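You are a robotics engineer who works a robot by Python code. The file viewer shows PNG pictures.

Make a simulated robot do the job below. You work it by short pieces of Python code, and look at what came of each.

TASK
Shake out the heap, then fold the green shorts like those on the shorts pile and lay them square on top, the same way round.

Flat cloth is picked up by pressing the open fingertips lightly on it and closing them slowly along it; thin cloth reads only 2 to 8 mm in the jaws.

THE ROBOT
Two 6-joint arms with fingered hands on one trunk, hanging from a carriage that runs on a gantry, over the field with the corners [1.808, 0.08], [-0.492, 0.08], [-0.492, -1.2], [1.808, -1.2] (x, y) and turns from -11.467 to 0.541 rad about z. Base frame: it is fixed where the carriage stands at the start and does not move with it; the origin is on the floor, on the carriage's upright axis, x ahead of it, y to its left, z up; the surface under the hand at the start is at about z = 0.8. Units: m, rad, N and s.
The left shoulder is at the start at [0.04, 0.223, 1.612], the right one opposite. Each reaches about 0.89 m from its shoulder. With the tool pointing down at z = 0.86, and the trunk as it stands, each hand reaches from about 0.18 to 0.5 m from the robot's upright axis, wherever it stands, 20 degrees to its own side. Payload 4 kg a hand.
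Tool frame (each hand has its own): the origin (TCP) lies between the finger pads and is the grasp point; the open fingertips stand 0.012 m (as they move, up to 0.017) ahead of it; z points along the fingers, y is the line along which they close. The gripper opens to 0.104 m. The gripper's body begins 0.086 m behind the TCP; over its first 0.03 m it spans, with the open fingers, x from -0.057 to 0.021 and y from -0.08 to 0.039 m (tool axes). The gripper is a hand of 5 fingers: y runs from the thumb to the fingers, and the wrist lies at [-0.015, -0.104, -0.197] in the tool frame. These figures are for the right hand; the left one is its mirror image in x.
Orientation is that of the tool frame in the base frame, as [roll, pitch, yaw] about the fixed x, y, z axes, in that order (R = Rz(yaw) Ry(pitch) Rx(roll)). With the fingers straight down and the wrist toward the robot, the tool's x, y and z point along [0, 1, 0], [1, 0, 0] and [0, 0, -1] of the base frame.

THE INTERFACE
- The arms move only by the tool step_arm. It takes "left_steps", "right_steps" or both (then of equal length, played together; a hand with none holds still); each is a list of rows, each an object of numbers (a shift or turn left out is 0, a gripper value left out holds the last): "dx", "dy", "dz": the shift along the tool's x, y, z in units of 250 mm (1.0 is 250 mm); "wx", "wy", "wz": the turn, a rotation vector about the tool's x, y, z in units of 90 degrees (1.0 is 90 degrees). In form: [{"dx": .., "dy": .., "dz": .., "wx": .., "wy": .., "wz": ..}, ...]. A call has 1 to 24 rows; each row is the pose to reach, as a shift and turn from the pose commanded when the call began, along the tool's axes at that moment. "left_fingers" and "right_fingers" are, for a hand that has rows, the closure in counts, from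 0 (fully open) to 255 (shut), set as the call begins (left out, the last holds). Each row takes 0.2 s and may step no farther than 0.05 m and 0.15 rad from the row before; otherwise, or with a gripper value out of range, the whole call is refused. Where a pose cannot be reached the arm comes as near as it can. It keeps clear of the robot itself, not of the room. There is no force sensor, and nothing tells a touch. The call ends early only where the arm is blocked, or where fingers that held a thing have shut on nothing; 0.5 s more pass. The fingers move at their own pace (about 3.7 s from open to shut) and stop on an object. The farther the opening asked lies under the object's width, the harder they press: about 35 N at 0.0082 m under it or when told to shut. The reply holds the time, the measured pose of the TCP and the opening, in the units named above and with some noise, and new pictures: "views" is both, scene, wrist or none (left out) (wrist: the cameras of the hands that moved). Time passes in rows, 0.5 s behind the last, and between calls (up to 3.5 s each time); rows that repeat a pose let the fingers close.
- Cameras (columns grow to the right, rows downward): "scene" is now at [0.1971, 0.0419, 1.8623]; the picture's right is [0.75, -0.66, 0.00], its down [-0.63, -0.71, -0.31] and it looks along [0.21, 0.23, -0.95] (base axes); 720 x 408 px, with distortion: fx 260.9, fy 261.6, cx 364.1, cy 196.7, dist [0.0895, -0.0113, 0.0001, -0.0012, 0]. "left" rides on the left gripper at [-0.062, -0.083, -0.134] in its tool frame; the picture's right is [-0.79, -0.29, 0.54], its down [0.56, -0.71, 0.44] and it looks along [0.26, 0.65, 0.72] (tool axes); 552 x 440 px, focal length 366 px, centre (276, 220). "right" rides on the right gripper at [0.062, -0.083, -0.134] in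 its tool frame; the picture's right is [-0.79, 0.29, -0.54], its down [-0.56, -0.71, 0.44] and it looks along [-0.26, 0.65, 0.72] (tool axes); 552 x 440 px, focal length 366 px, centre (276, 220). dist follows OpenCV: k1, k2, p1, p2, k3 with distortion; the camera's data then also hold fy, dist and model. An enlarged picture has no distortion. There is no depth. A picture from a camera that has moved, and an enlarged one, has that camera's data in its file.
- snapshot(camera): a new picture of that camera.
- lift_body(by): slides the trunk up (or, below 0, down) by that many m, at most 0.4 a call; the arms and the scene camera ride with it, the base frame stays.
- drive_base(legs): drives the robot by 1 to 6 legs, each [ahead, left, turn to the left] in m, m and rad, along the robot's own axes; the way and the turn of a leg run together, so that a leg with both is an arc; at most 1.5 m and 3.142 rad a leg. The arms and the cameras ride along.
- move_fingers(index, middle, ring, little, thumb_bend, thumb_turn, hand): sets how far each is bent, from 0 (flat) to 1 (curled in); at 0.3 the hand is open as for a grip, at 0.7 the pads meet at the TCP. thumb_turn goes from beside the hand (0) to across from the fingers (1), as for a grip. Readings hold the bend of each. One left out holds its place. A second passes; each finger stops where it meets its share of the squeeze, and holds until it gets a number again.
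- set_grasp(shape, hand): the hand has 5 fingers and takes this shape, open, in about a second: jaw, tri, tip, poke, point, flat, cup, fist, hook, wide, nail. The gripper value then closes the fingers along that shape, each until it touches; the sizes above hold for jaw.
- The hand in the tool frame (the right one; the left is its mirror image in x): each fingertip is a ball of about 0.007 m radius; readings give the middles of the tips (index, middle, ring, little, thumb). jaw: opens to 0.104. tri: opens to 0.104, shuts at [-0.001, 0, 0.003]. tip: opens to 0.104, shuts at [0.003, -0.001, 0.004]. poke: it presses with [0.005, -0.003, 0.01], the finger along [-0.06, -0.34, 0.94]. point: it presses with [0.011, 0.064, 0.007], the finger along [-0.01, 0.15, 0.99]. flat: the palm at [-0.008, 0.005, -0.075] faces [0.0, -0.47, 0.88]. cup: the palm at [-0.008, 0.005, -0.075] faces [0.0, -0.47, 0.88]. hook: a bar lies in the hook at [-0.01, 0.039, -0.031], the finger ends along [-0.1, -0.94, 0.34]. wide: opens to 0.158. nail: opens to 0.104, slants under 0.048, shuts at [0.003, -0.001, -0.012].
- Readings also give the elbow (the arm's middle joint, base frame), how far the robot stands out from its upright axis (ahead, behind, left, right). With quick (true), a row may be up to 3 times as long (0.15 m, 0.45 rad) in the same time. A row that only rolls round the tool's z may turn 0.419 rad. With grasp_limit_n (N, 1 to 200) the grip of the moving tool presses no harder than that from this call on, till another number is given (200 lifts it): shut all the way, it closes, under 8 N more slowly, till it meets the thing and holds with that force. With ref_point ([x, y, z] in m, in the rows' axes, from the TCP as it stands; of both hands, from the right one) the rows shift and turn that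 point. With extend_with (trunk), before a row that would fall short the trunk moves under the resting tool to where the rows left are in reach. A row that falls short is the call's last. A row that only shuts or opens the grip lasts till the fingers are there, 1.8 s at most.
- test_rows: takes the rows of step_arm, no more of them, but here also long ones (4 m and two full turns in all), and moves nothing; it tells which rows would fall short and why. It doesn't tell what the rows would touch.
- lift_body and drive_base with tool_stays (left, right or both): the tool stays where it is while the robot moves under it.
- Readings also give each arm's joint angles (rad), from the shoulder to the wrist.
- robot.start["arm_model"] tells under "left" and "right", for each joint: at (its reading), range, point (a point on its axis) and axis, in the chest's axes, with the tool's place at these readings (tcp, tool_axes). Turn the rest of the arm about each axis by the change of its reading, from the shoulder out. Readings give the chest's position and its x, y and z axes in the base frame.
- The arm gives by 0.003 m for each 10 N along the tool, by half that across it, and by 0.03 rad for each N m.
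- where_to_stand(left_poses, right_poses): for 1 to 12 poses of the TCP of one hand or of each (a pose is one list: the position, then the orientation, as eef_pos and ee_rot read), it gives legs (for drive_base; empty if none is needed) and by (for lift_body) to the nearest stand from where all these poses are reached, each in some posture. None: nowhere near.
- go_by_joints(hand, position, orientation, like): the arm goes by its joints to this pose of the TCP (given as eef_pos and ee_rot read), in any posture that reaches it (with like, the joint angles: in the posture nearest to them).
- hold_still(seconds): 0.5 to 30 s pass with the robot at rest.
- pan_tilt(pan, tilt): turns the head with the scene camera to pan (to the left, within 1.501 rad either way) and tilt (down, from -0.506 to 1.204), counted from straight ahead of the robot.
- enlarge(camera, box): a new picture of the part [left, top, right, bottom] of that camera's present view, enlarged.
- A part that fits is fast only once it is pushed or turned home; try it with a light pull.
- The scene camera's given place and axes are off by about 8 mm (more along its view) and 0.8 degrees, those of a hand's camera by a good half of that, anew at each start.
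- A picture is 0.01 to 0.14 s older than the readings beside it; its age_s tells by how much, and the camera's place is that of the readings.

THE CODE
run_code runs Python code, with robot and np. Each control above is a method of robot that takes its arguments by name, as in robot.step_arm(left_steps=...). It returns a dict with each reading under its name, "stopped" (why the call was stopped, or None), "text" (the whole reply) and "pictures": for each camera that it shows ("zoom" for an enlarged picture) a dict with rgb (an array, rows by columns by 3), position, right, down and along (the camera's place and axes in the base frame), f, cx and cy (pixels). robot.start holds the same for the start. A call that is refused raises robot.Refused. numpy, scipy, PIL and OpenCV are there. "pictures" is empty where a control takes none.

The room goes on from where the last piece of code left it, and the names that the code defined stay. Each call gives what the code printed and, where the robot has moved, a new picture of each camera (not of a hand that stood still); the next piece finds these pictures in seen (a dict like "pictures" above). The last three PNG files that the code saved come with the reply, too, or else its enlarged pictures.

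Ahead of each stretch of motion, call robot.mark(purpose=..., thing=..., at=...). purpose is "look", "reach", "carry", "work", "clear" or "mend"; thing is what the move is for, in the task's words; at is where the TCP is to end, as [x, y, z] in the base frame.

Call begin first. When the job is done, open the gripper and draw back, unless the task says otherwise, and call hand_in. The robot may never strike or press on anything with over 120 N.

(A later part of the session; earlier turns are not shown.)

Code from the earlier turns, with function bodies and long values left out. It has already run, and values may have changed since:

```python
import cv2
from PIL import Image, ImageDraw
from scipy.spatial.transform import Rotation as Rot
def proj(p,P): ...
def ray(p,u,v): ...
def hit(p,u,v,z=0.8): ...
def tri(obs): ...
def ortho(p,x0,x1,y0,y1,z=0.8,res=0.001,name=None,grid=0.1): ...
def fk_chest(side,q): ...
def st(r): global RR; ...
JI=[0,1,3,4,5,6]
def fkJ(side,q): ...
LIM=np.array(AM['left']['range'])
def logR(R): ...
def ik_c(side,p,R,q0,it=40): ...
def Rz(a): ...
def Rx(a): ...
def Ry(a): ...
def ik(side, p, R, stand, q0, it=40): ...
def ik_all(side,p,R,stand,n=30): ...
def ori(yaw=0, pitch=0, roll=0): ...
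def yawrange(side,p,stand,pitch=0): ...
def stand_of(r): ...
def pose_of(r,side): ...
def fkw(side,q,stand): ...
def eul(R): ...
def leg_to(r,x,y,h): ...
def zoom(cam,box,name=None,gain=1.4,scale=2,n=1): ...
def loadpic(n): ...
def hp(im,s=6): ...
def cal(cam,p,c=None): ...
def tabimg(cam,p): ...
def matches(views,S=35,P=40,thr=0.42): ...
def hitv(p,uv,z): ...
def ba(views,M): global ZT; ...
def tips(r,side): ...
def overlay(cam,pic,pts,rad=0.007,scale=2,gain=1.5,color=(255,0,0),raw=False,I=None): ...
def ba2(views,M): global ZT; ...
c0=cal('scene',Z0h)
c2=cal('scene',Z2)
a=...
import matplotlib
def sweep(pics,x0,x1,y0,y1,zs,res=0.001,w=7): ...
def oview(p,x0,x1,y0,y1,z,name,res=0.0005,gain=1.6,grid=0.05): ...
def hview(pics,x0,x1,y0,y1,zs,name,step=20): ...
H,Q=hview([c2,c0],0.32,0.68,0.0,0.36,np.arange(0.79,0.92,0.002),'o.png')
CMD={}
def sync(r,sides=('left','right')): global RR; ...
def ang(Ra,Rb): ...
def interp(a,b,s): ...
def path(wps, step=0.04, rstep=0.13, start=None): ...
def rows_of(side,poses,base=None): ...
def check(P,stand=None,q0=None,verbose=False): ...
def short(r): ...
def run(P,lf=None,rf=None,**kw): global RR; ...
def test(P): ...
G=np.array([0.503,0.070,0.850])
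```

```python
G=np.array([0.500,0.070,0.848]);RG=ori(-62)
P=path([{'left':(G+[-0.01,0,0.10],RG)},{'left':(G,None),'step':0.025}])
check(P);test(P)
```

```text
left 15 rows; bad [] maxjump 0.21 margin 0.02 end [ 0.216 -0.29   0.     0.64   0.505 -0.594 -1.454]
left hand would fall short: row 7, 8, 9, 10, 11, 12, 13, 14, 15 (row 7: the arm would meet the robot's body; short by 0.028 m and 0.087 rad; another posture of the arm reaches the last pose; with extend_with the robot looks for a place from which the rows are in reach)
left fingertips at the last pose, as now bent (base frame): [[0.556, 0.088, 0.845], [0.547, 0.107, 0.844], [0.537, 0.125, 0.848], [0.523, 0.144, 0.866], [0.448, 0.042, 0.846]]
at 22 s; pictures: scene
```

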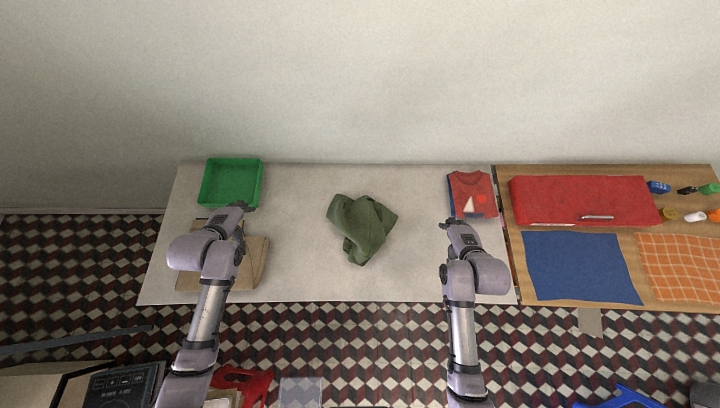

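```python
check({'left':P['left'][:9]},verbose=True)
for bx in [0.6,0.63]:
  for yw in [-50]:
    sh=np.array([bx-0.4985,0,0])
    P=path([{'left':(G-sh+[-0.01,0,0.10],ori(yw))},{'left':(G-sh,None),'step':0.025}])
    check(P);test(P)
```

```text
left 0 [0.183 0.105 1.077] [-0.237  0.202  0.     1.904  0.227 -1.016 -0.05 ] 0.0
left 1 [0.217 0.101 1.063] [-0.232  0.114  0.     1.885  0.24  -1.017 -0.214] 0.0
left 2 [0.251 0.097 1.048] [-0.225  0.032  0.     1.856  0.253 -1.021 -0.374] 0.0
left 3 [0.285 0.093 1.034] [-0.214 -0.046  0.     1.818  0.263 -1.028 -0.528] 0.0
left 4 [0.319 0.089 1.02 ] [-0.201 -0.118  0.     1.768  0.27  -1.034 -0.675] 0.0
left 5 [0.353 0.086 1.005] [-0.183 -0.184  0.     1.708  0.271 -1.039 -0.813] 0.0
left 6 [0.388 0.082 0.991] [-0.161 -0.244  0.     1.635  0.269 -1.041 -0.942] 0.0
left 7 [0.422 0.078 0.977] [-0.133 -0.298  0.     1.549  0.262 -1.037 -1.06 ] 0.0
left 8 [0.456 0.074 0.962] [-0.098 -0.344  0.     1.448  0.251 -1.026 -1.168] 0.0
left 9 rows; bad [] maxjump 0.16 margin 0.06 end [-0.098 -0.344  0.     1.448  0.251 -1.026 -1.168]
left 13 rows; bad [] maxjump 0.16 margin 0.21 end [ 0.069 -0.149  0.     0.917  0.592 -0.647 -1.316]
every row is in reach
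left fingertips at the last pose, as now bent (base frame): [[0.45, 0.099, 0.845], [0.437, 0.116, 0.844], [0.424, 0.132, 0.848], [0.405, 0.148, 0.866], [0.353, 0.032, 0.846]]
left 12 rows; bad [] maxjump 0.18 margin 0.28 end [ 0.063 -0.094  0.     0.94   0.657 -0.681 -1.344]
every row is in reach
left fingertips at the last pose, as now bent (base frame): [[0.42, 0.099, 0.845], [0.407, 0.116, 0.844], [0.394, 0.132, 0.848], [0.375, 0.148, 0.866], [0.323, 0.032, 0.846]]
at 22 s; pictures: scene
```

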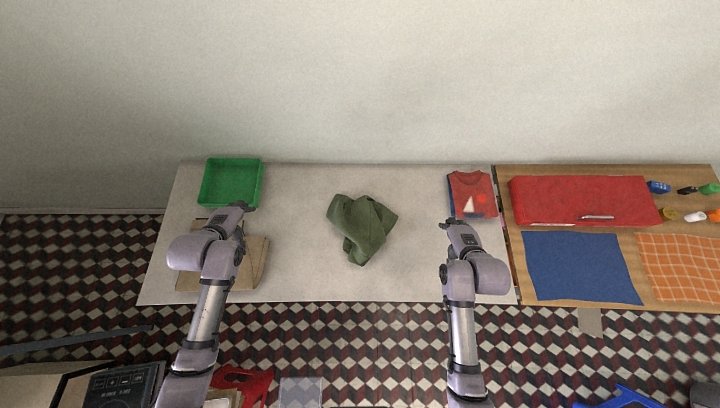

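```python
robot.mark(purpose='reach',thing='the heap, at the waistband',at=G.tolist())
r=robot.drive_base(legs=[leg_to(RR,0.62,-0.30,stand_of(RR)[3])]);sync(r);short(r)
RG=ori(-50)
P=path([{'left':(G+[-0.005,0,0.085],RG)}])
check(P);r=run(P,lf=45)
```

```text
t 23.2 stopped None | L [0.2649, 0.1078, 1.0912] 0.1037 | R [0.8731, 0.0627, 1.0901] 0.1039 | chest [0.6163, -0.2996, 1.6128]
left 8 rows; bad [] maxjump 0.17 margin 0.24 end [-0.11  -0.16   0.     1.421  0.431 -0.947 -1.122]
t 25.2 stopped None | L [0.4959, 0.0699, 0.9336] 0.085 | R [0.8733, 0.0627, 1.09] 0.1039 | chest [0.6167, -0.2997, 1.6128]
at 25 s; pictures: scene, right, left
```

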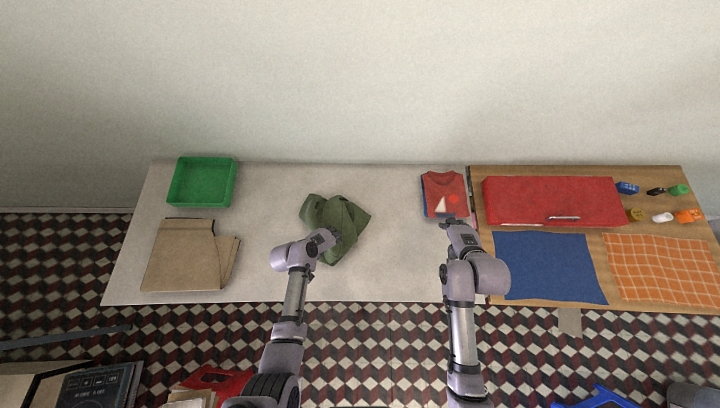

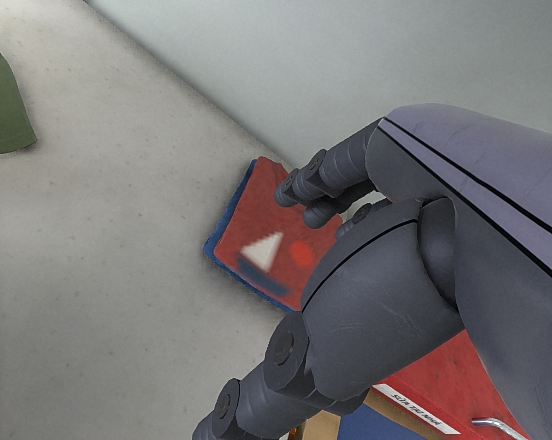

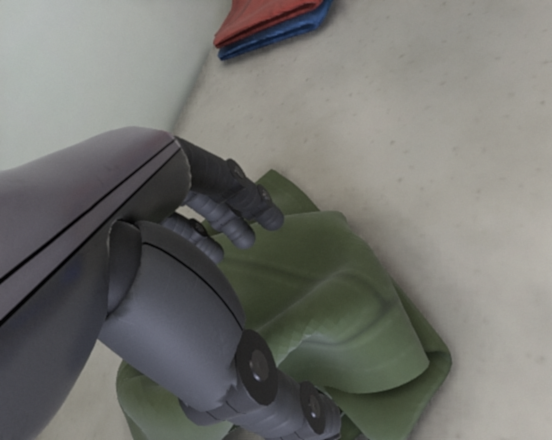

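```python
S3=dict(seen)
Z3p=zoom('scene',[130,205,255,300],'z2.png',n=3,gain=1.3)
Z3l=zoom('left',[230,190,470,440],n=2)
overlay('left',Z3l,[G,G+0.045*RG[:,1],G-0.045*RG[:,1]],gain=2).save('z.png')
```

```text
at 25 s; pictures: z2.png, z.png
```

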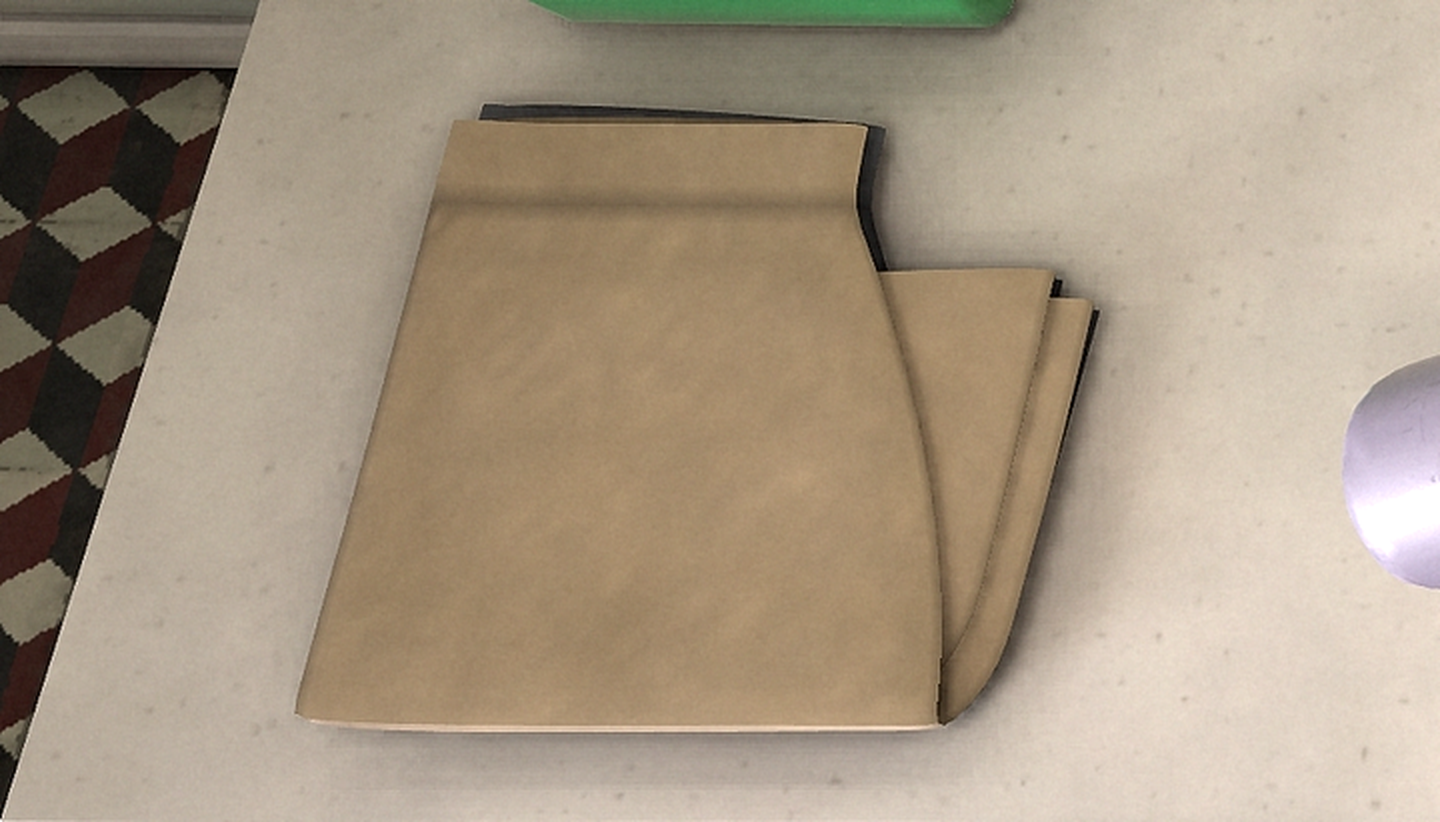

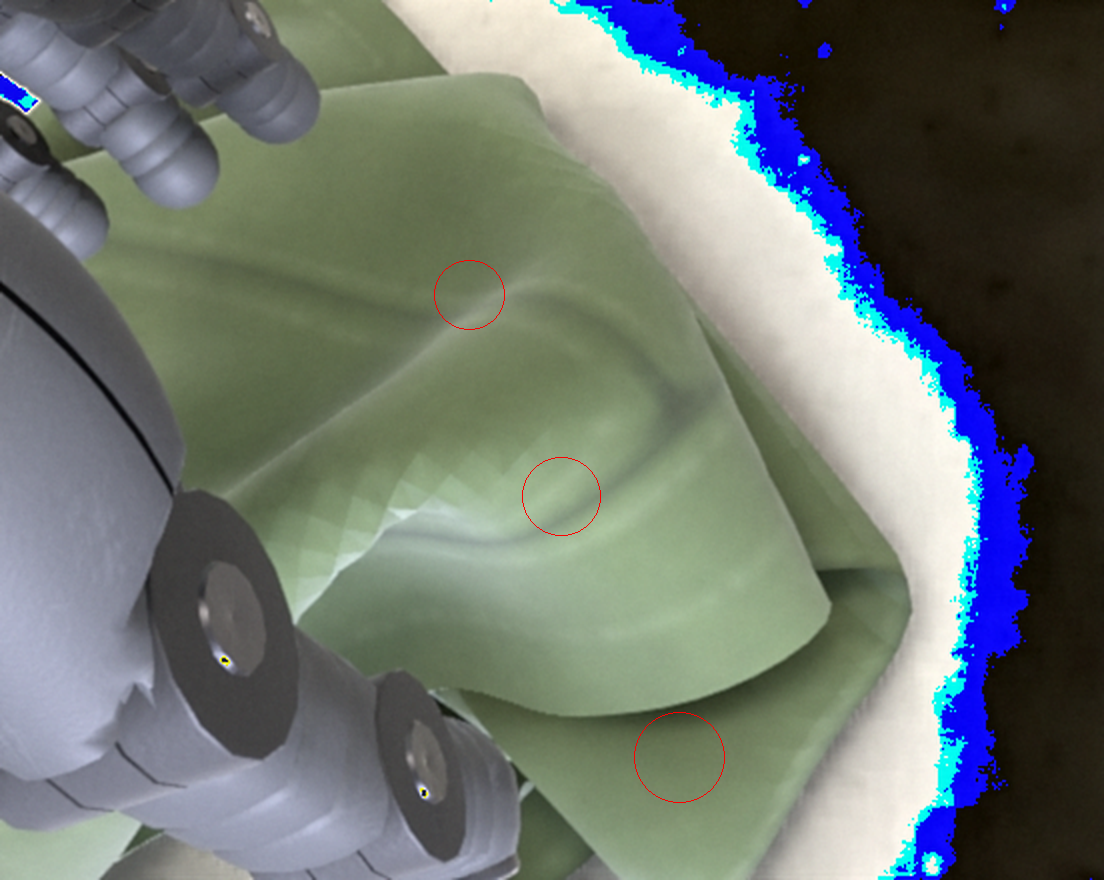

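```python
def overlay(cam,pic,pts,rad=0.007,scale=2,gain=1.5,color=(255,0,0),raw=False,I=None):
    c=pic if raw else cal(cam,pic)
    if I is None:
        I=Image.fromarray(np.clip(pic['rgb'].astype(float)*gain,0,255).astype(np.uint8));I=I.resize((int(I.size[0]*scale),int(I.size[1]*scale)),Image.LANCZOS)
    D=ImageDraw.Draw(I)
    for P in np.atleast_2d(pts):
        u,v=proj(c,P)*scale;rr=rad*c['f']/((P-c['position'])@c['along'])*scale
        if np.isfinite(u):D.ellipse([u-rr,v-rr,u+rr,v+rr],outline=color)
    return I
G=np.array([0.503,0.068,0.845])
r=run(path([{'left':(G,None),'step':0.025}]))
r=run(path([{'left':(G,None),'n':12}]),lf=255)
print(r['left_bend'],r['left_fingertips'])
```

```text
t 26.5 stopped None | L [0.5024, 0.0679, 0.8448] 0.085 | R [0.8734, 0.0626, 1.09] 0.1039 | chest [0.6167, -0.2997, 1.6128]
t 32.4 stopped None | L [0.5037, 0.0682, 0.845] 0.0 | R [0.8735, 0.0629, 1.0901] 0.1039 | chest [0.6168, -0.2996, 1.6128]
[0.7, 0.7, 0.71, 0.72, 0.69, 1.0] [[-0.0054, 0.0031, 0.0045], [0.0099, 0.0038, 0.0052], [0.0262, 0.0014, 0.0009], [0.0437, 0.0016, -0.012], [0.0008, -0.0109, 0.0034]]
at 32 s; pictures: scene, left
```

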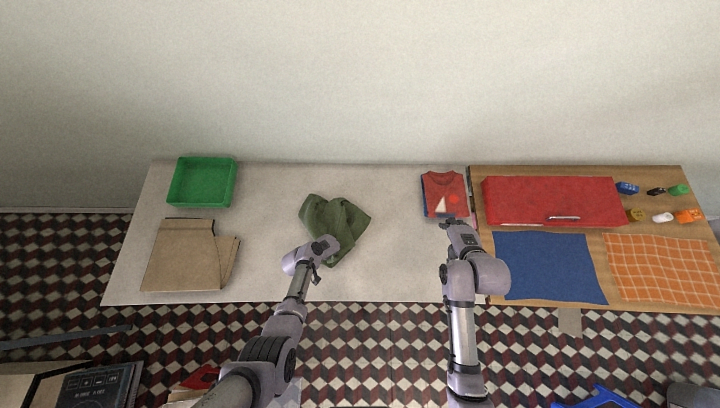

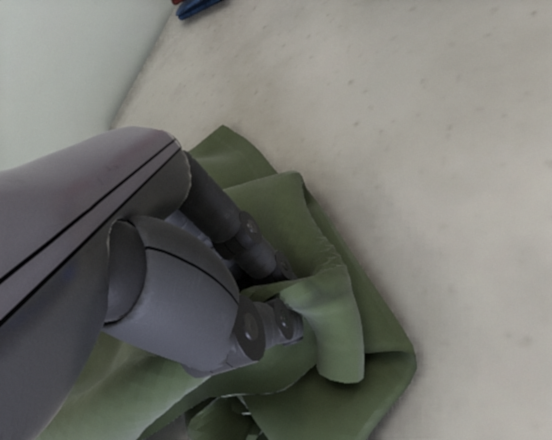

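```python
robot.mark(purpose='work',thing='the heap: lift it to shake it out',at=[0.47,0.18,1.42])
P=path([{'left':(G+[0,0.005,0.06],None),'step':0.02},{'left':([0.49,0.11,1.08],ori(-50,15)),'step':0.03}])
check(P);r=run(P)
```

```text
left 10 rows; bad [] maxjump 0.13 margin 0.24 end [-0.173 -0.071  0.     1.893  0.668 -1.169 -1.006]
t 35.0 stopped None | L [0.4908, 0.1101, 1.0803] 0.0 | R [0.8734, 0.0626, 1.09] 0.1039 | chest [0.6167, -0.2997, 1.6128]
at 35 s; pictures: scene, left
```

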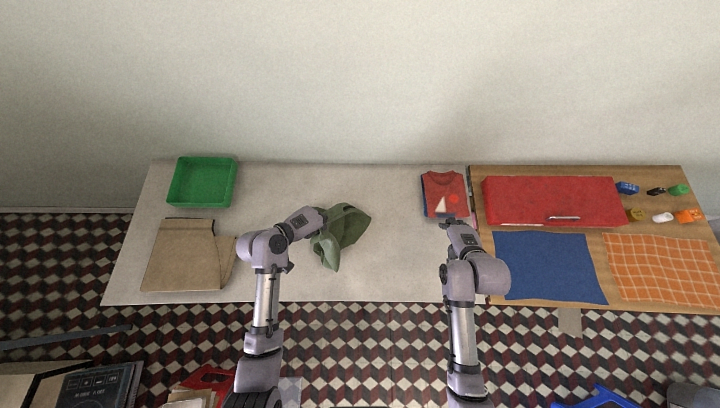

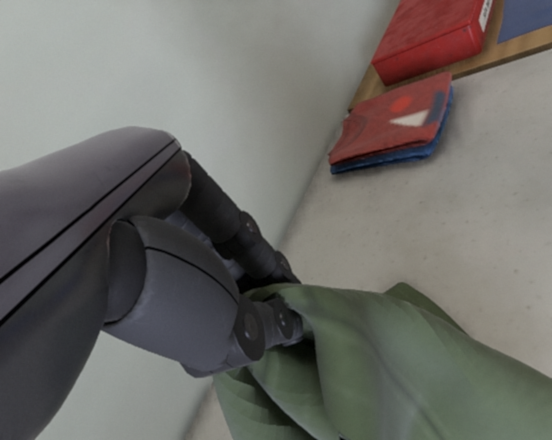

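```python
P=path([{'left':([0.48,0.20,1.42],ori(-50,45)),'step':0.04}])
check(P);r=run(P)
```

```text
left 9 rows; bad [] maxjump 0.09 margin 0.18 end [ 0.154  0.291  0.     2.33   1.09  -1.124 -0.399]
t 38.1 stopped None | L [0.4806, 0.1998, 1.4204] 0.0 | R [0.8736, 0.0623, 1.0899] 0.1039 | chest [0.6168, -0.2998, 1.6128]
at 38 s; pictures: scene, left
```

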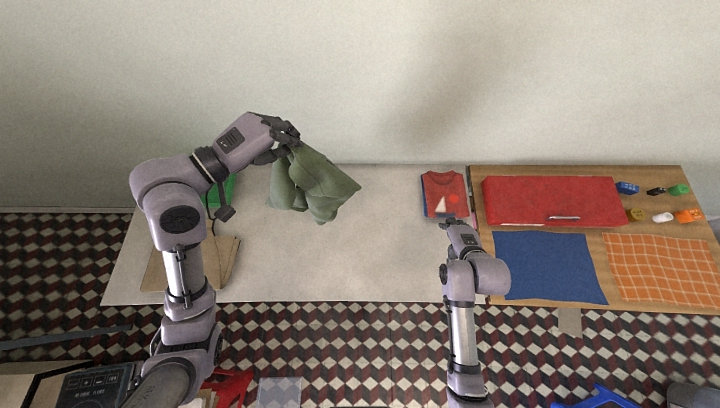

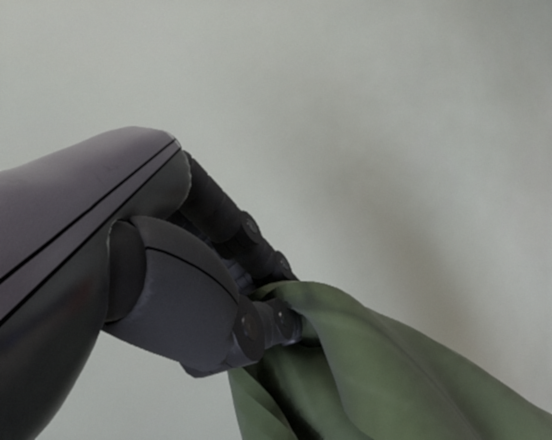

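```python
robot.mark(purpose='work',thing='the heap: shake it out',at=[0.48,0.20,1.42])
p0,R0=CMD['left']
P={'left':[(p0+[0,0,dz],R0) for dz in [0.07,0.07,-0.05,-0.05]*3+[0,0]]}
check(P);r=run(P,quick=True)
Z=zoom('scene',[250,115,385,235],'z.png',gain=1.7,n=2)
```

```text
left 14 rows; bad [] maxjump 0.35 margin 0.12 end [ 0.154  0.291  0.     2.329  1.091 -1.123 -0.399]
t 41.7 stopped None | L [0.4803, 0.1994, 1.4197] 0.0 | R [0.8737, 0.0623, 1.0898] 0.1039 | chest [0.6169, -0.2998, 1.6128]
at 42 s; pictures: scene, z.png
```

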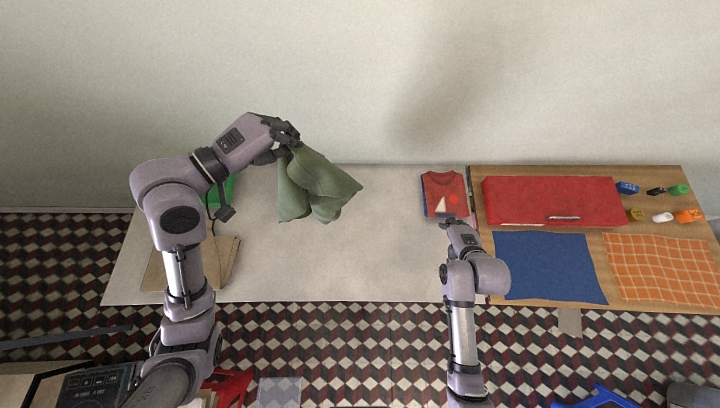

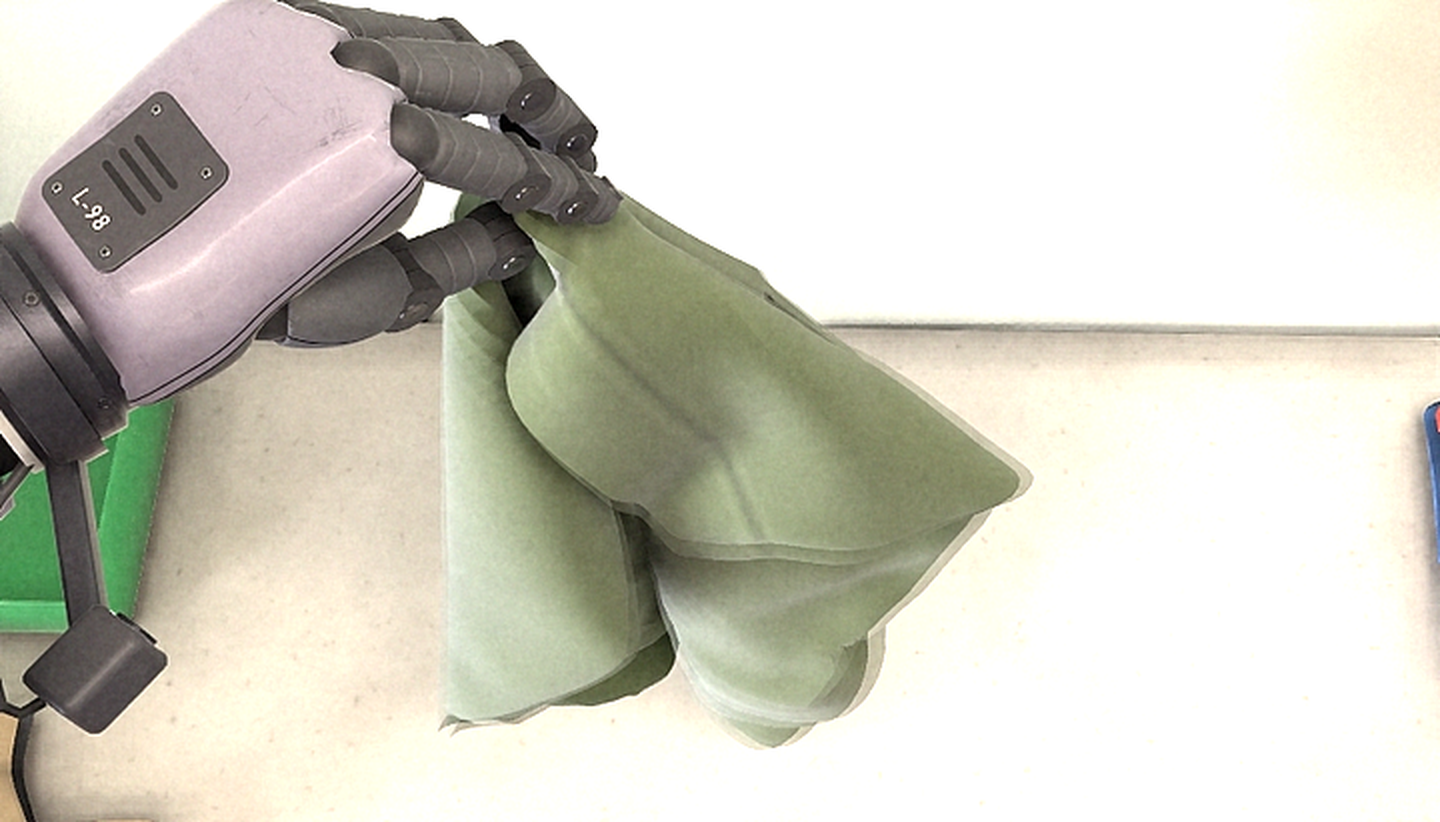

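```python
def camfake(side,p,R):
    s=1 if side=='right' else -1
    return dict(position=p+R@np.array([0.062*s,-0.083,-0.134]),right=R@np.array([-0.79,0.29*s,-0.54*s]),down=R@np.array([-0.56*s,-0.71,0.44]),along=R@np.array([-0.26*s,0.65,0.72]),f=366.3,cx=276,cy=220)
pts=np.array([[0.48,0.2,1.42],[0.5,0.15,1.23],[0.5,0.2,1.05],[0.5,0.2,0.88]])
for pos,yw,pt in [([0.78,0.08,1.25],45,45),([0.78,0.08,1.25],30,45),([0.78,0.08,1.25],30,60),([0.80,0.08,1.22],45,30),([0.78,0.05,1.22],20,50)]:
    R=ori(yw,pt);print(pos,yw,pt,proj(camfake('right',np.array(pos),R),pts).round().tolist())
    check(path([{'right':(pos,R)}]))
```

```text
[0.78, 0.08, 1.25] 45 45 [[229.0, 15.0], [105.0, 141.0], [53.0, 290.0], [-28.0, 406.0]]
right 9 rows; bad [] maxjump 0.23 margin 0.17 end [-0.504  0.497  0.     2.342  1.371 -0.541 -0.921]
[0.78, 0.08, 1.25] 30 45 [[170.0, -54.0], [26.0, 97.0], [-29.0, 269.0], [-120.0, 403.0]]
right 8 rows; bad [] maxjump 0.17 margin 0.10 end [-0.58   0.151  0.     2.411  0.944 -0.556 -0.791]
[0.78, 0.08, 1.25] 30 60 [[135.0, 20.0], [-16.0, 147.0], [-110.0, 345.0], [-276.0, 550.0]]
right 9 rows; bad [] maxjump 1.12 margin 0.18 end [-0.57   0.547  0.     2.164  2.682 -0.276 -2.22 ]
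[0.8, 0.08, 1.22] 45 30 [[282.0, -103.0], [148.0, 51.0], [108.0, 197.0], [50.0, 289.0]]
right 8 rows; bad [] maxjump 0.15 margin 0.17 end [-0.436  0.416  0.     2.343  1.005 -0.826 -0.645]
[0.78, 0.05, 1.22] 20 50 [[147.0, -82.0], [2.0, 64.0], [-71.0, 251.0], [-185.0, 408.0]]
right 8 rows; bad [] maxjump 0.33 margin 0.15 end [-0.731  0.058  0.     2.363  1.255 -0.319 -1.21 ]
at 42 s; pictures: none, as the robot has not moved
```

```python
pos=np.array([0.76,0.11,1.24]);R=ori(60,40)
print(proj(camfake('right',pos,R),pts).round().tolist())
P=path([{'right':(pos,R)}]);check(P)
robot.mark(purpose='reach',thing='a waist corner of the green shorts',at=pos.tolist())
r=run(P,rf=40)
r=robot.hold_still(seconds=1.5);RR=r
Zs4=zoom('scene',[250,115,385,235],'z.png',gain=1.5)
Zr4=zoom('right',[0,0,330,440],'z2.png',gain=1.7,scale=2.2)
```

```text
[[298.0, 22.0], [168.0, 148.0], [119.0, 292.0], [45.0, 395.0]]
right 10 rows; bad [] maxjump 0.17 margin 0.26 end [-0.236  0.44   0.     2.183  1.459 -0.941 -0.968]
t 45.2 stopped None | L [0.4804, 0.1994, 1.4195] 0.0 | R [0.76, 0.1091, 1.2398] 0.0911 | chest [0.6167, -0.2999, 1.6128]
at 47 s; pictures: scene, right, z.png, z2.png
```

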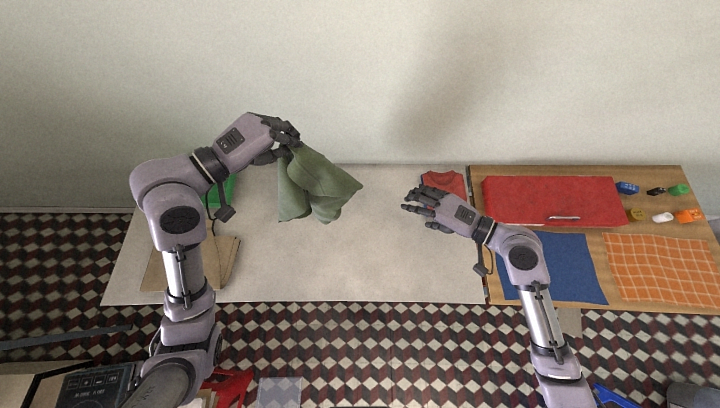

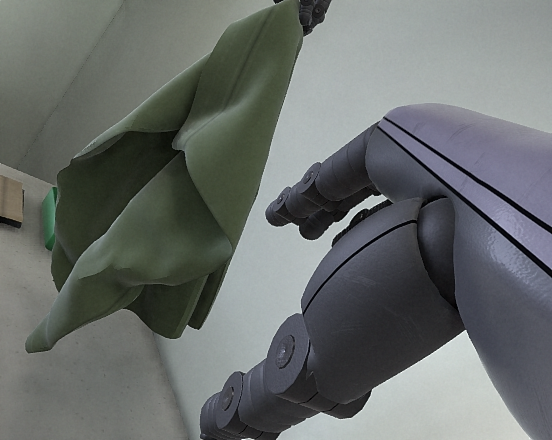

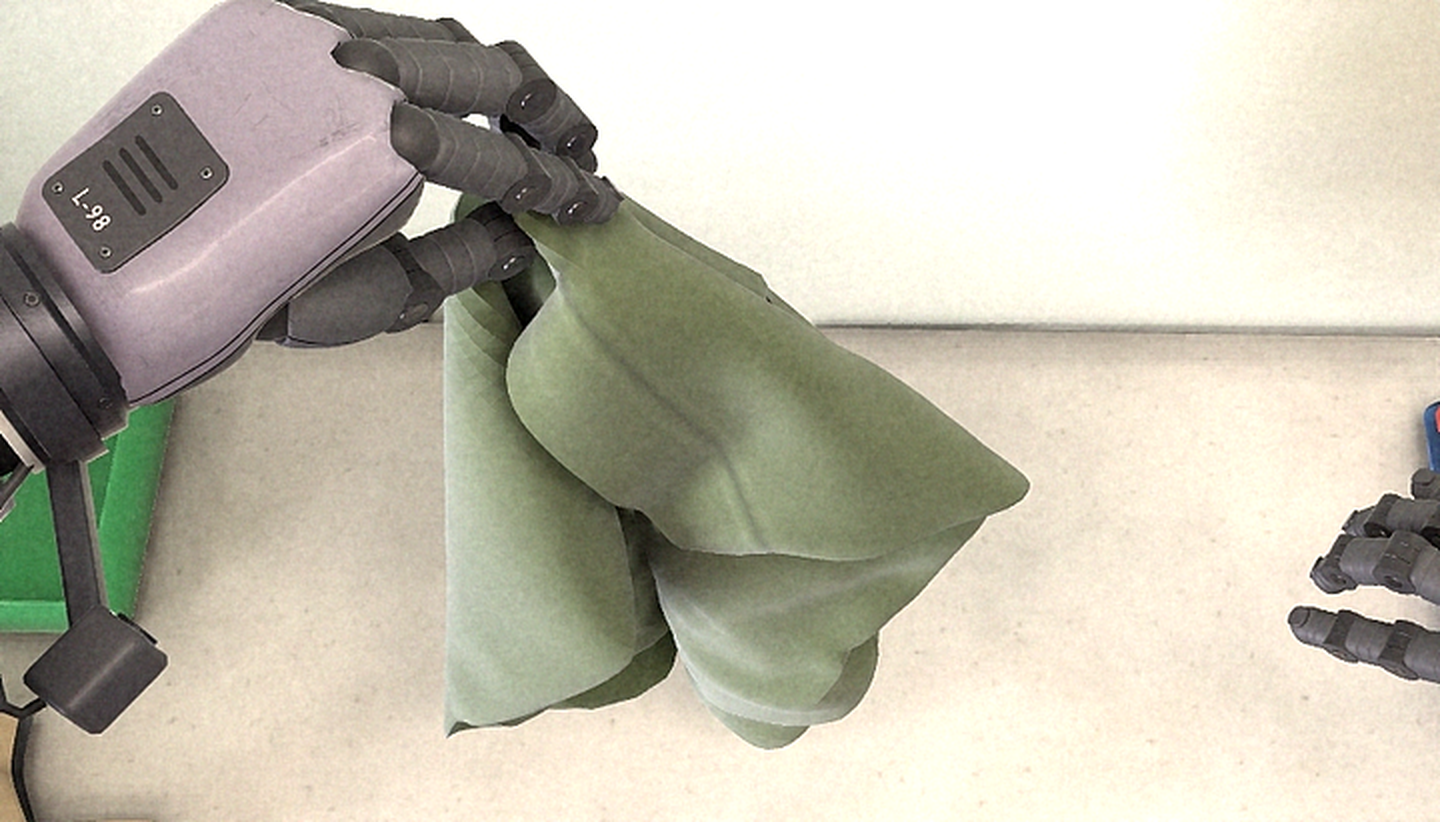

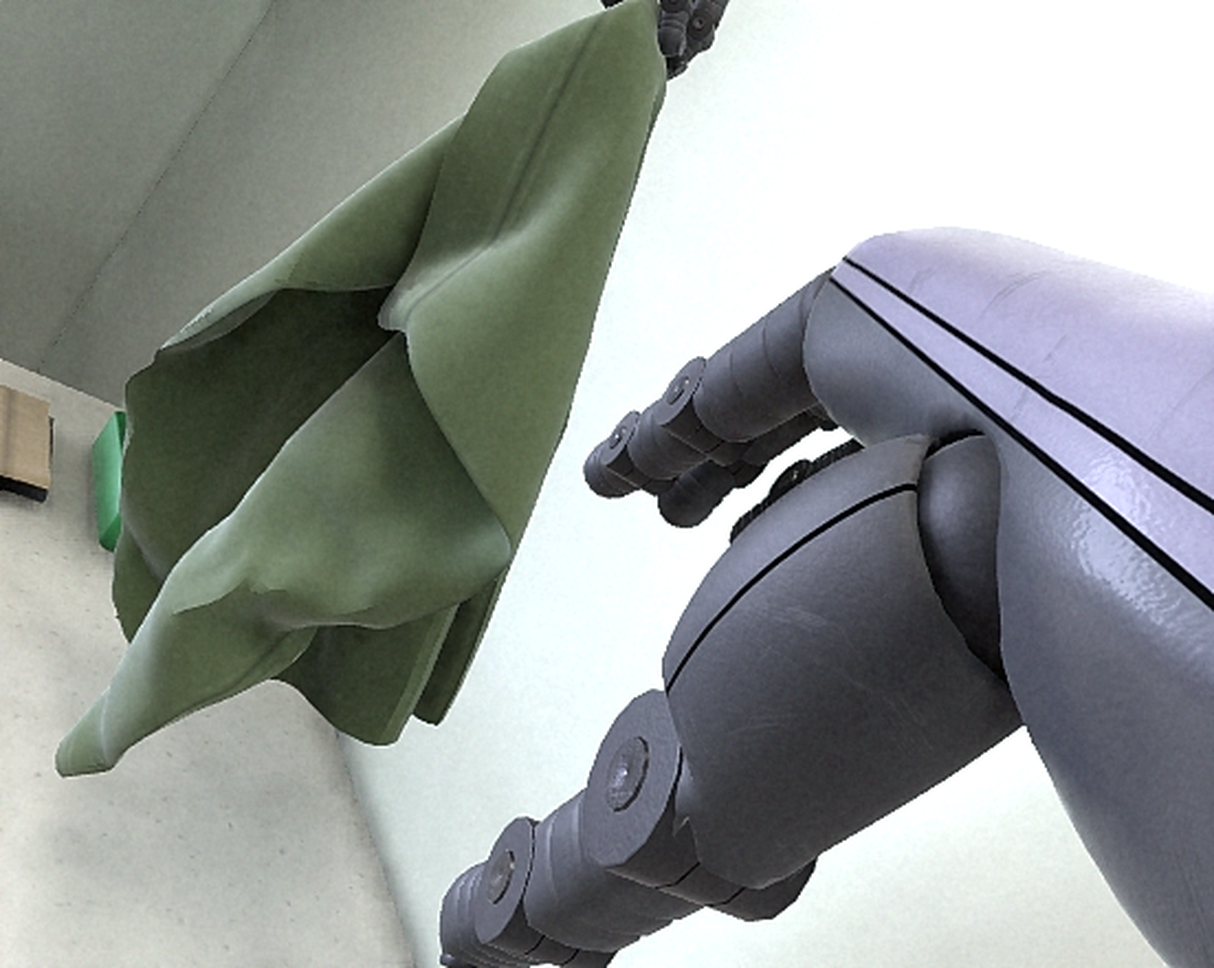

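```python
Zs5=zoom('scene',[285,160,345,200],'z.png',gain=1.7,n=3)
Zr5=zoom('right',[120,70,250,220],'z2.png',gain=2.0,scale=2.2,n=3)
hview([cal('scene',Zs4),cal('right',Zr4)],0.40,0.66,0.05,0.31,np.arange(1.1,1.42,0.003),'o.png') if False else None
```

```text
at 47 s; pictures: z.png, z2.png
```

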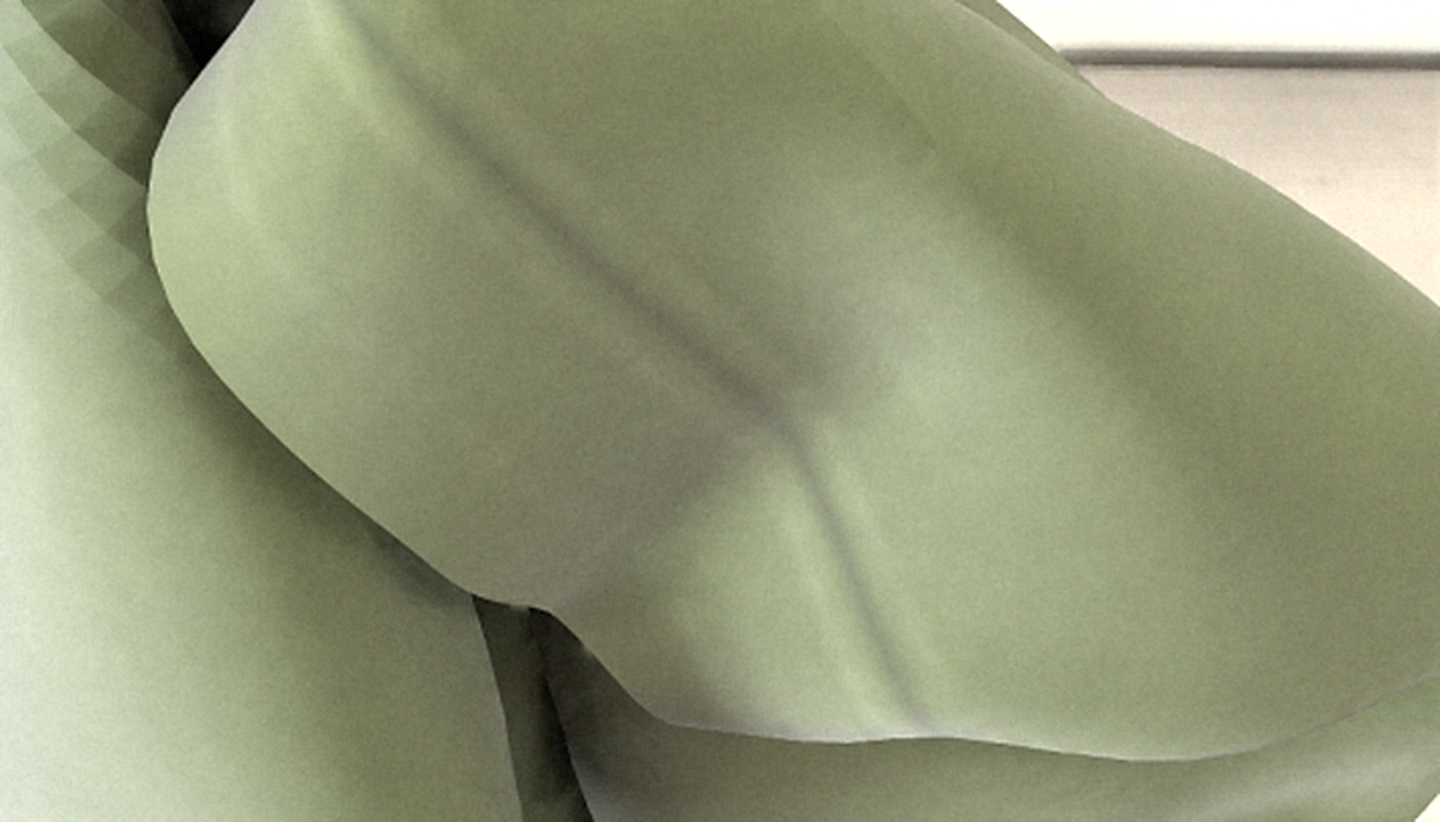

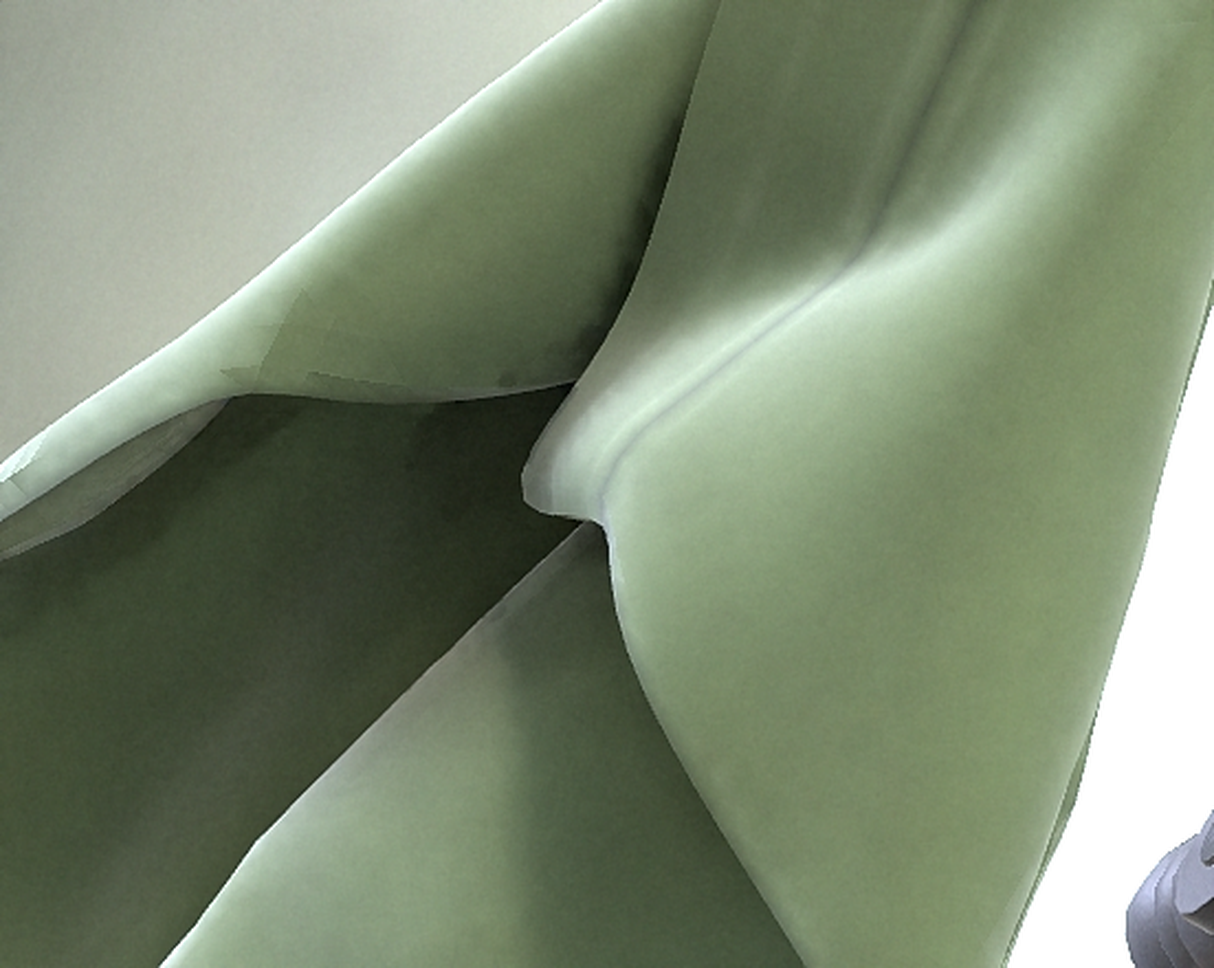

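```python
a=cal('scene',Zs5);b=cal('right',Zr5)
for nm,u,v in [('seam kink',(790,430),(855,262)),('seam end',(925,725),(605,500)),('corner',(665,720),(525,490)),('edge kink',(540,607),(625,300))]:
    print(nm,tri([(a,u[0]/2,u[1]/2),(b,v[0]/2.2,v[1]/2.2)]))
a=cal('scene',Zs4);b=cal('right',Zr4)
for nm,u,v in [('right tip',(1028,487),(510,545)),('band bulge',(508,370),(505,58)),('low tip',(775,745),(62,770)),('left tip',(450,735),(165,348)),('left tip',(450,735),(130,380)),('ridge',(635,660),(285,290)),('ridge2',(820,720),(180,610))]:
    print(nm,tri([(a,u[0]/2,u[1]/2),(b,v[0]/2.2,v[1]/2.2)]))
```

```text
seam kink (array([0.509, 0.176, 1.288]), [array([ 1.2, -2.4]), array([-1.8, -0.5])])
seam end (array([0.52 , 0.158, 1.236]), [array([ 2.1, -4.6]), array([-3.7, -1.3])])
corner (array([0.484, 0.163, 1.225]), [array([ 2.6, -6. ]), array([-4.5, -1.6])])
edge kink (array([0.474, 0.164, 1.26 ]), [array([ 1.3, -3. ]), array([-2.2, -0.7])])
right tip (array([0.619, 0.201, 1.197]), [array([ 0.4, -0.6]), array([-0.6, -0.2])])
band bulge (array([0.451, 0.162, 1.365]), [array([-4. ,  8.4]), array([5.2, 2.4])])
low tip (array([0.483, 0.164, 0.922]), [array([ 0.4, -1.4]), array([-1.5, -0.2])])
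left tip (array([0.373, 0.117, 1.128]), [array([ 1.9, -6.8]), array([-5.2, -1.8])])
left tip (array([0.363, 0.119, 1.099]), [array([ 0.1, -0.6]), array([-0.4, -0.1])])
ridge (array([0.468, 0.123, 1.211]), [array([ 1.2, -3.7]), array([-3. , -1.1])])
ridge2 (array([0.525, 0.142, 1.066]), [array([ 1.8, -5.4]), array([-5.6, -1.3])])
at 47 s; pictures: none, as the robot has not moved
```

```python
P=path([{'left':([0.48,0.07,1.35],ori(-50,40)),'step':0.03},{'left':([0.48,0.26,1.08],ori(-50,25)),'step':0.03}])
q=check(P);test(P)
sd=(0.6167,-0.19,1.45,np.pi/2)
check(path([{'left':([0.48,0.37,0.85],ori(-50,20))}],start={'left':(np.array([0.48,0.37,0.917]),ori(-50,25))}),sd,q)
```

```text
left 17 rows; bad [(3, np.float64(0.029)), (4, np.float64(0.054)), (5, np.float64(0.009))] maxjump 0.14 margin 0.00 end [ 0.231  0.044  0.     1.375  0.996 -1.002 -1.174]
left hand would fall short: row 4, 5, 6 (row 4: joint 3 at its end (1 is at the shoulder); short by 0.03 m and 0.017 rad; another posture of the arm reaches the last pose; with extend_with the robot looks for a place from which the rows are in reach)
left fingertips at the last pose, as now bent (base frame): [[0.487, 0.258, 1.078], [0.478, 0.271, 1.077], [0.463, 0.28, 1.08], [0.449, 0.29, 1.092], [0.473, 0.257, 1.073]]
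left 2 rows; bad [] maxjump 0.16 margin 0.43 end [ 0.313  0.029  0.     1.089  0.995 -0.91  -1.316]
at 47 s; pictures: scene
```

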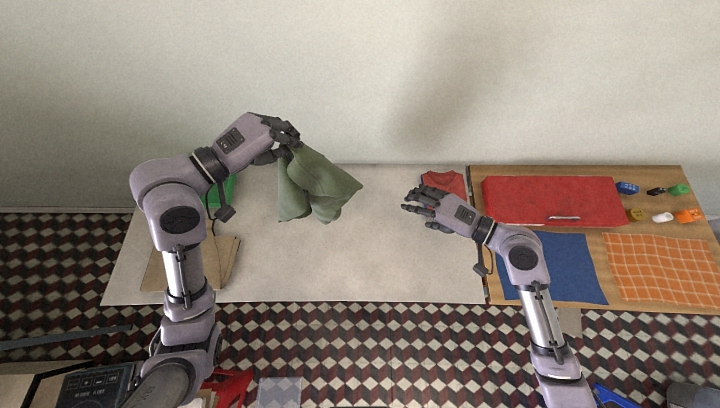

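```python
P=path([{'left':([0.48,0.105,1.305],ori(-50,40)),'step':0.03},{'left':([0.48,0.28,1.07],ori(-50,25)),'step':0.03}])
q=check(P)
t=robot.test_rows(left_steps=rows_of('left',P['left']))['text'];print(t)
if t.startswith('every'):
    robot.mark(purpose='work',thing='the green shorts: lay them out with the waist corners up',at=[0.48,0.38,0.85])
    r=run(P)
    r=robot.lift_body(by=-0.15);sync(r);short(r)
    r=robot.drive_base(legs=[[0.10,0,0]]);sync(r);short(r)
    Z=zoom('scene',[240,140,420,300],'z.png',gain=1.5)
```

```text
left 15 rows; bad [] maxjump 0.17 margin 0.08 end [ 0.308  0.044  0.     1.239  1.028 -0.974 -1.235]
every row is in reach
left fingertips at the last pose, as now bent (base frame): [[0.487, 0.278, 1.068], [0.478, 0.291, 1.067], [0.463, 0.3, 1.07], [0.449, 0.31, 1.082], [0.473, 0.277, 1.063]]
t 50.5 stopped None | L [0.4804, 0.2789, 1.0697] 0.0 | R [0.7601, 0.1094, 1.2396] 0.092 | chest [0.6167, -0.2998, 1.6128]
t 53.0 stopped None | L [0.4808, 0.2802, 0.9208] 0.0 | R [0.7605, 0.1097, 1.0912] 0.092 | chest [0.6167, -0.2996, 1.4628]
t 54.8 stopped None | L [0.4798, 0.38, 0.9205] 0.0 | R [0.7596, 0.2095, 1.0904] 0.092 | chest [0.6158, -0.1999, 1.4628]
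at 55 s; pictures: scene, right, left, z.png
```

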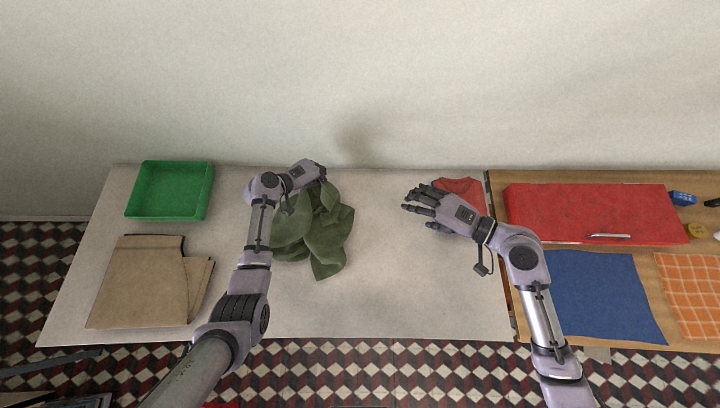

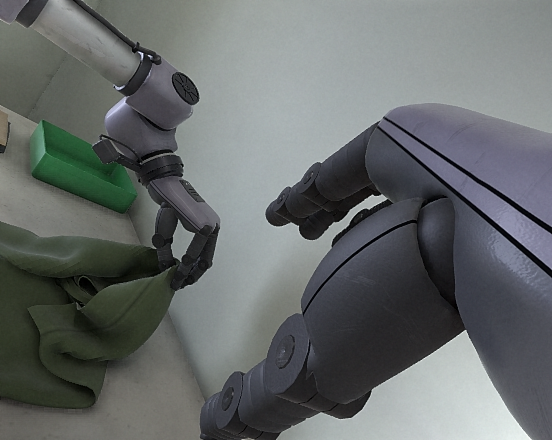

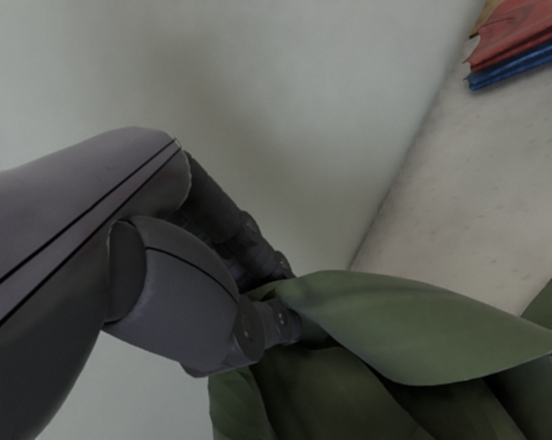

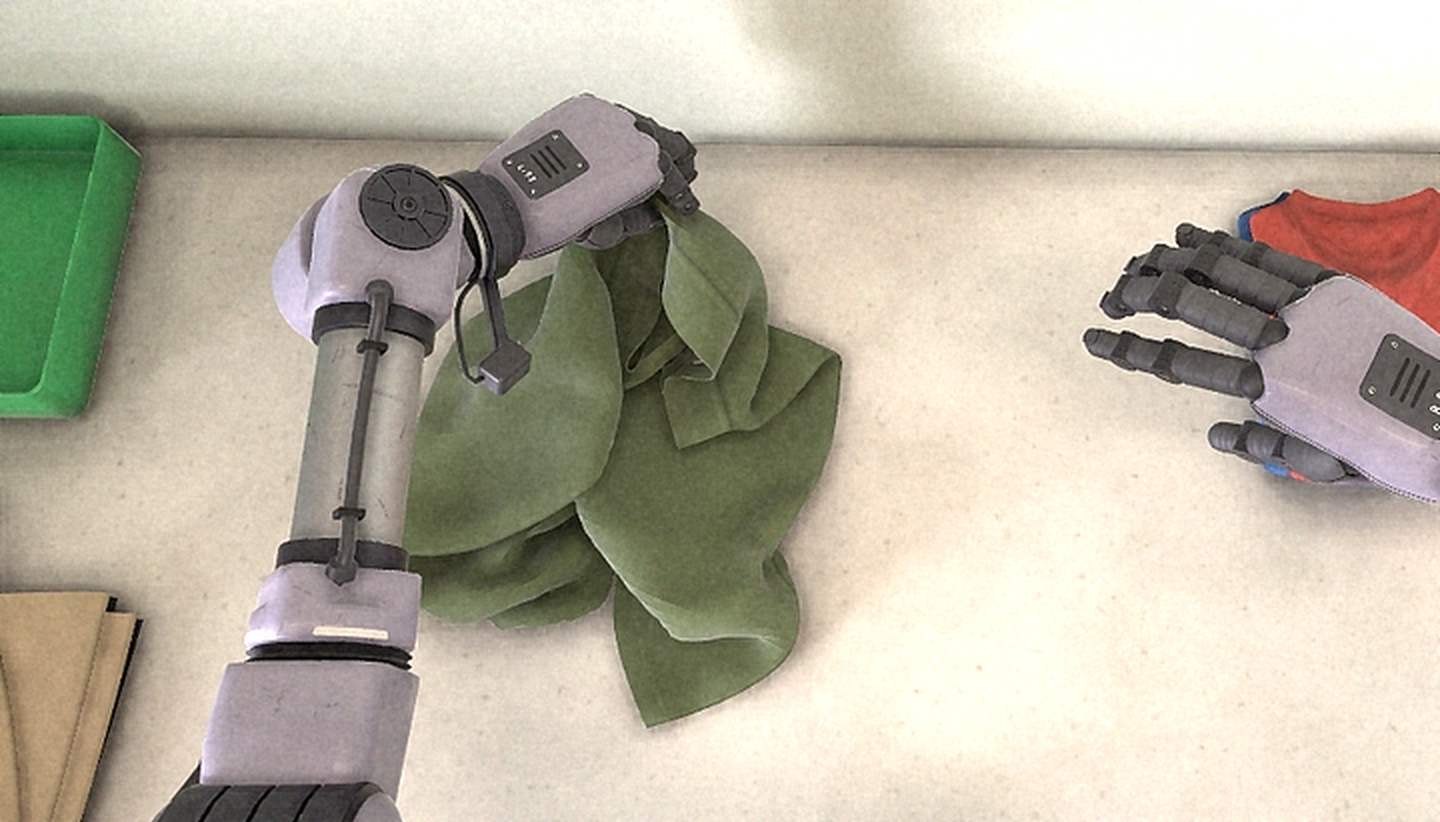

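```python
r=run(path([{'left':([0.48,0.39,0.855],ori(-50,15)),'step':0.025}]))
robot.mark(purpose='clear',thing='the green shorts',at=[0.24,0.2,1.03])
r=run(path([{'left':(CMD['left'][0],None),'n':1}]),lf=140)
P=path([{'left':([0.47,0.385,0.93],None),'step':0.03},{'left':([0.24,0.20,1.03],ori(-35,10)),'step':0.045}])
check(P);r=run(P)
Z=zoom('scene',[240,160,400,300],'z.png',gain=1.6,n=2,scale=2.4)
```

```text
t 56.1 stopped None | L [0.4803, 0.3901, 0.8554] 0.0 | R [0.7597, 0.2097, 1.0903] 0.092 | chest [0.6159, -0.1997, 1.4628]
t 57.8 stopped None | L [0.4798, 0.3899, 0.8551] 0.0462 | R [0.7595, 0.2097, 1.0903] 0.092 | chest [0.6158, -0.1997, 1.4628]
left 10 rows; bad [] maxjump 0.26 margin 0.39 end [-0.422  0.983  0.     2.073  1.115 -0.66  -0.336]
t 60.4 stopped None | L [0.2407, 0.2007, 1.0301] 0.0462 | R [0.76, 0.21, 1.0904] 0.092 | chest [0.6162, -0.1995, 1.4628]
at 60 s; pictures: scene, left, z.png
```

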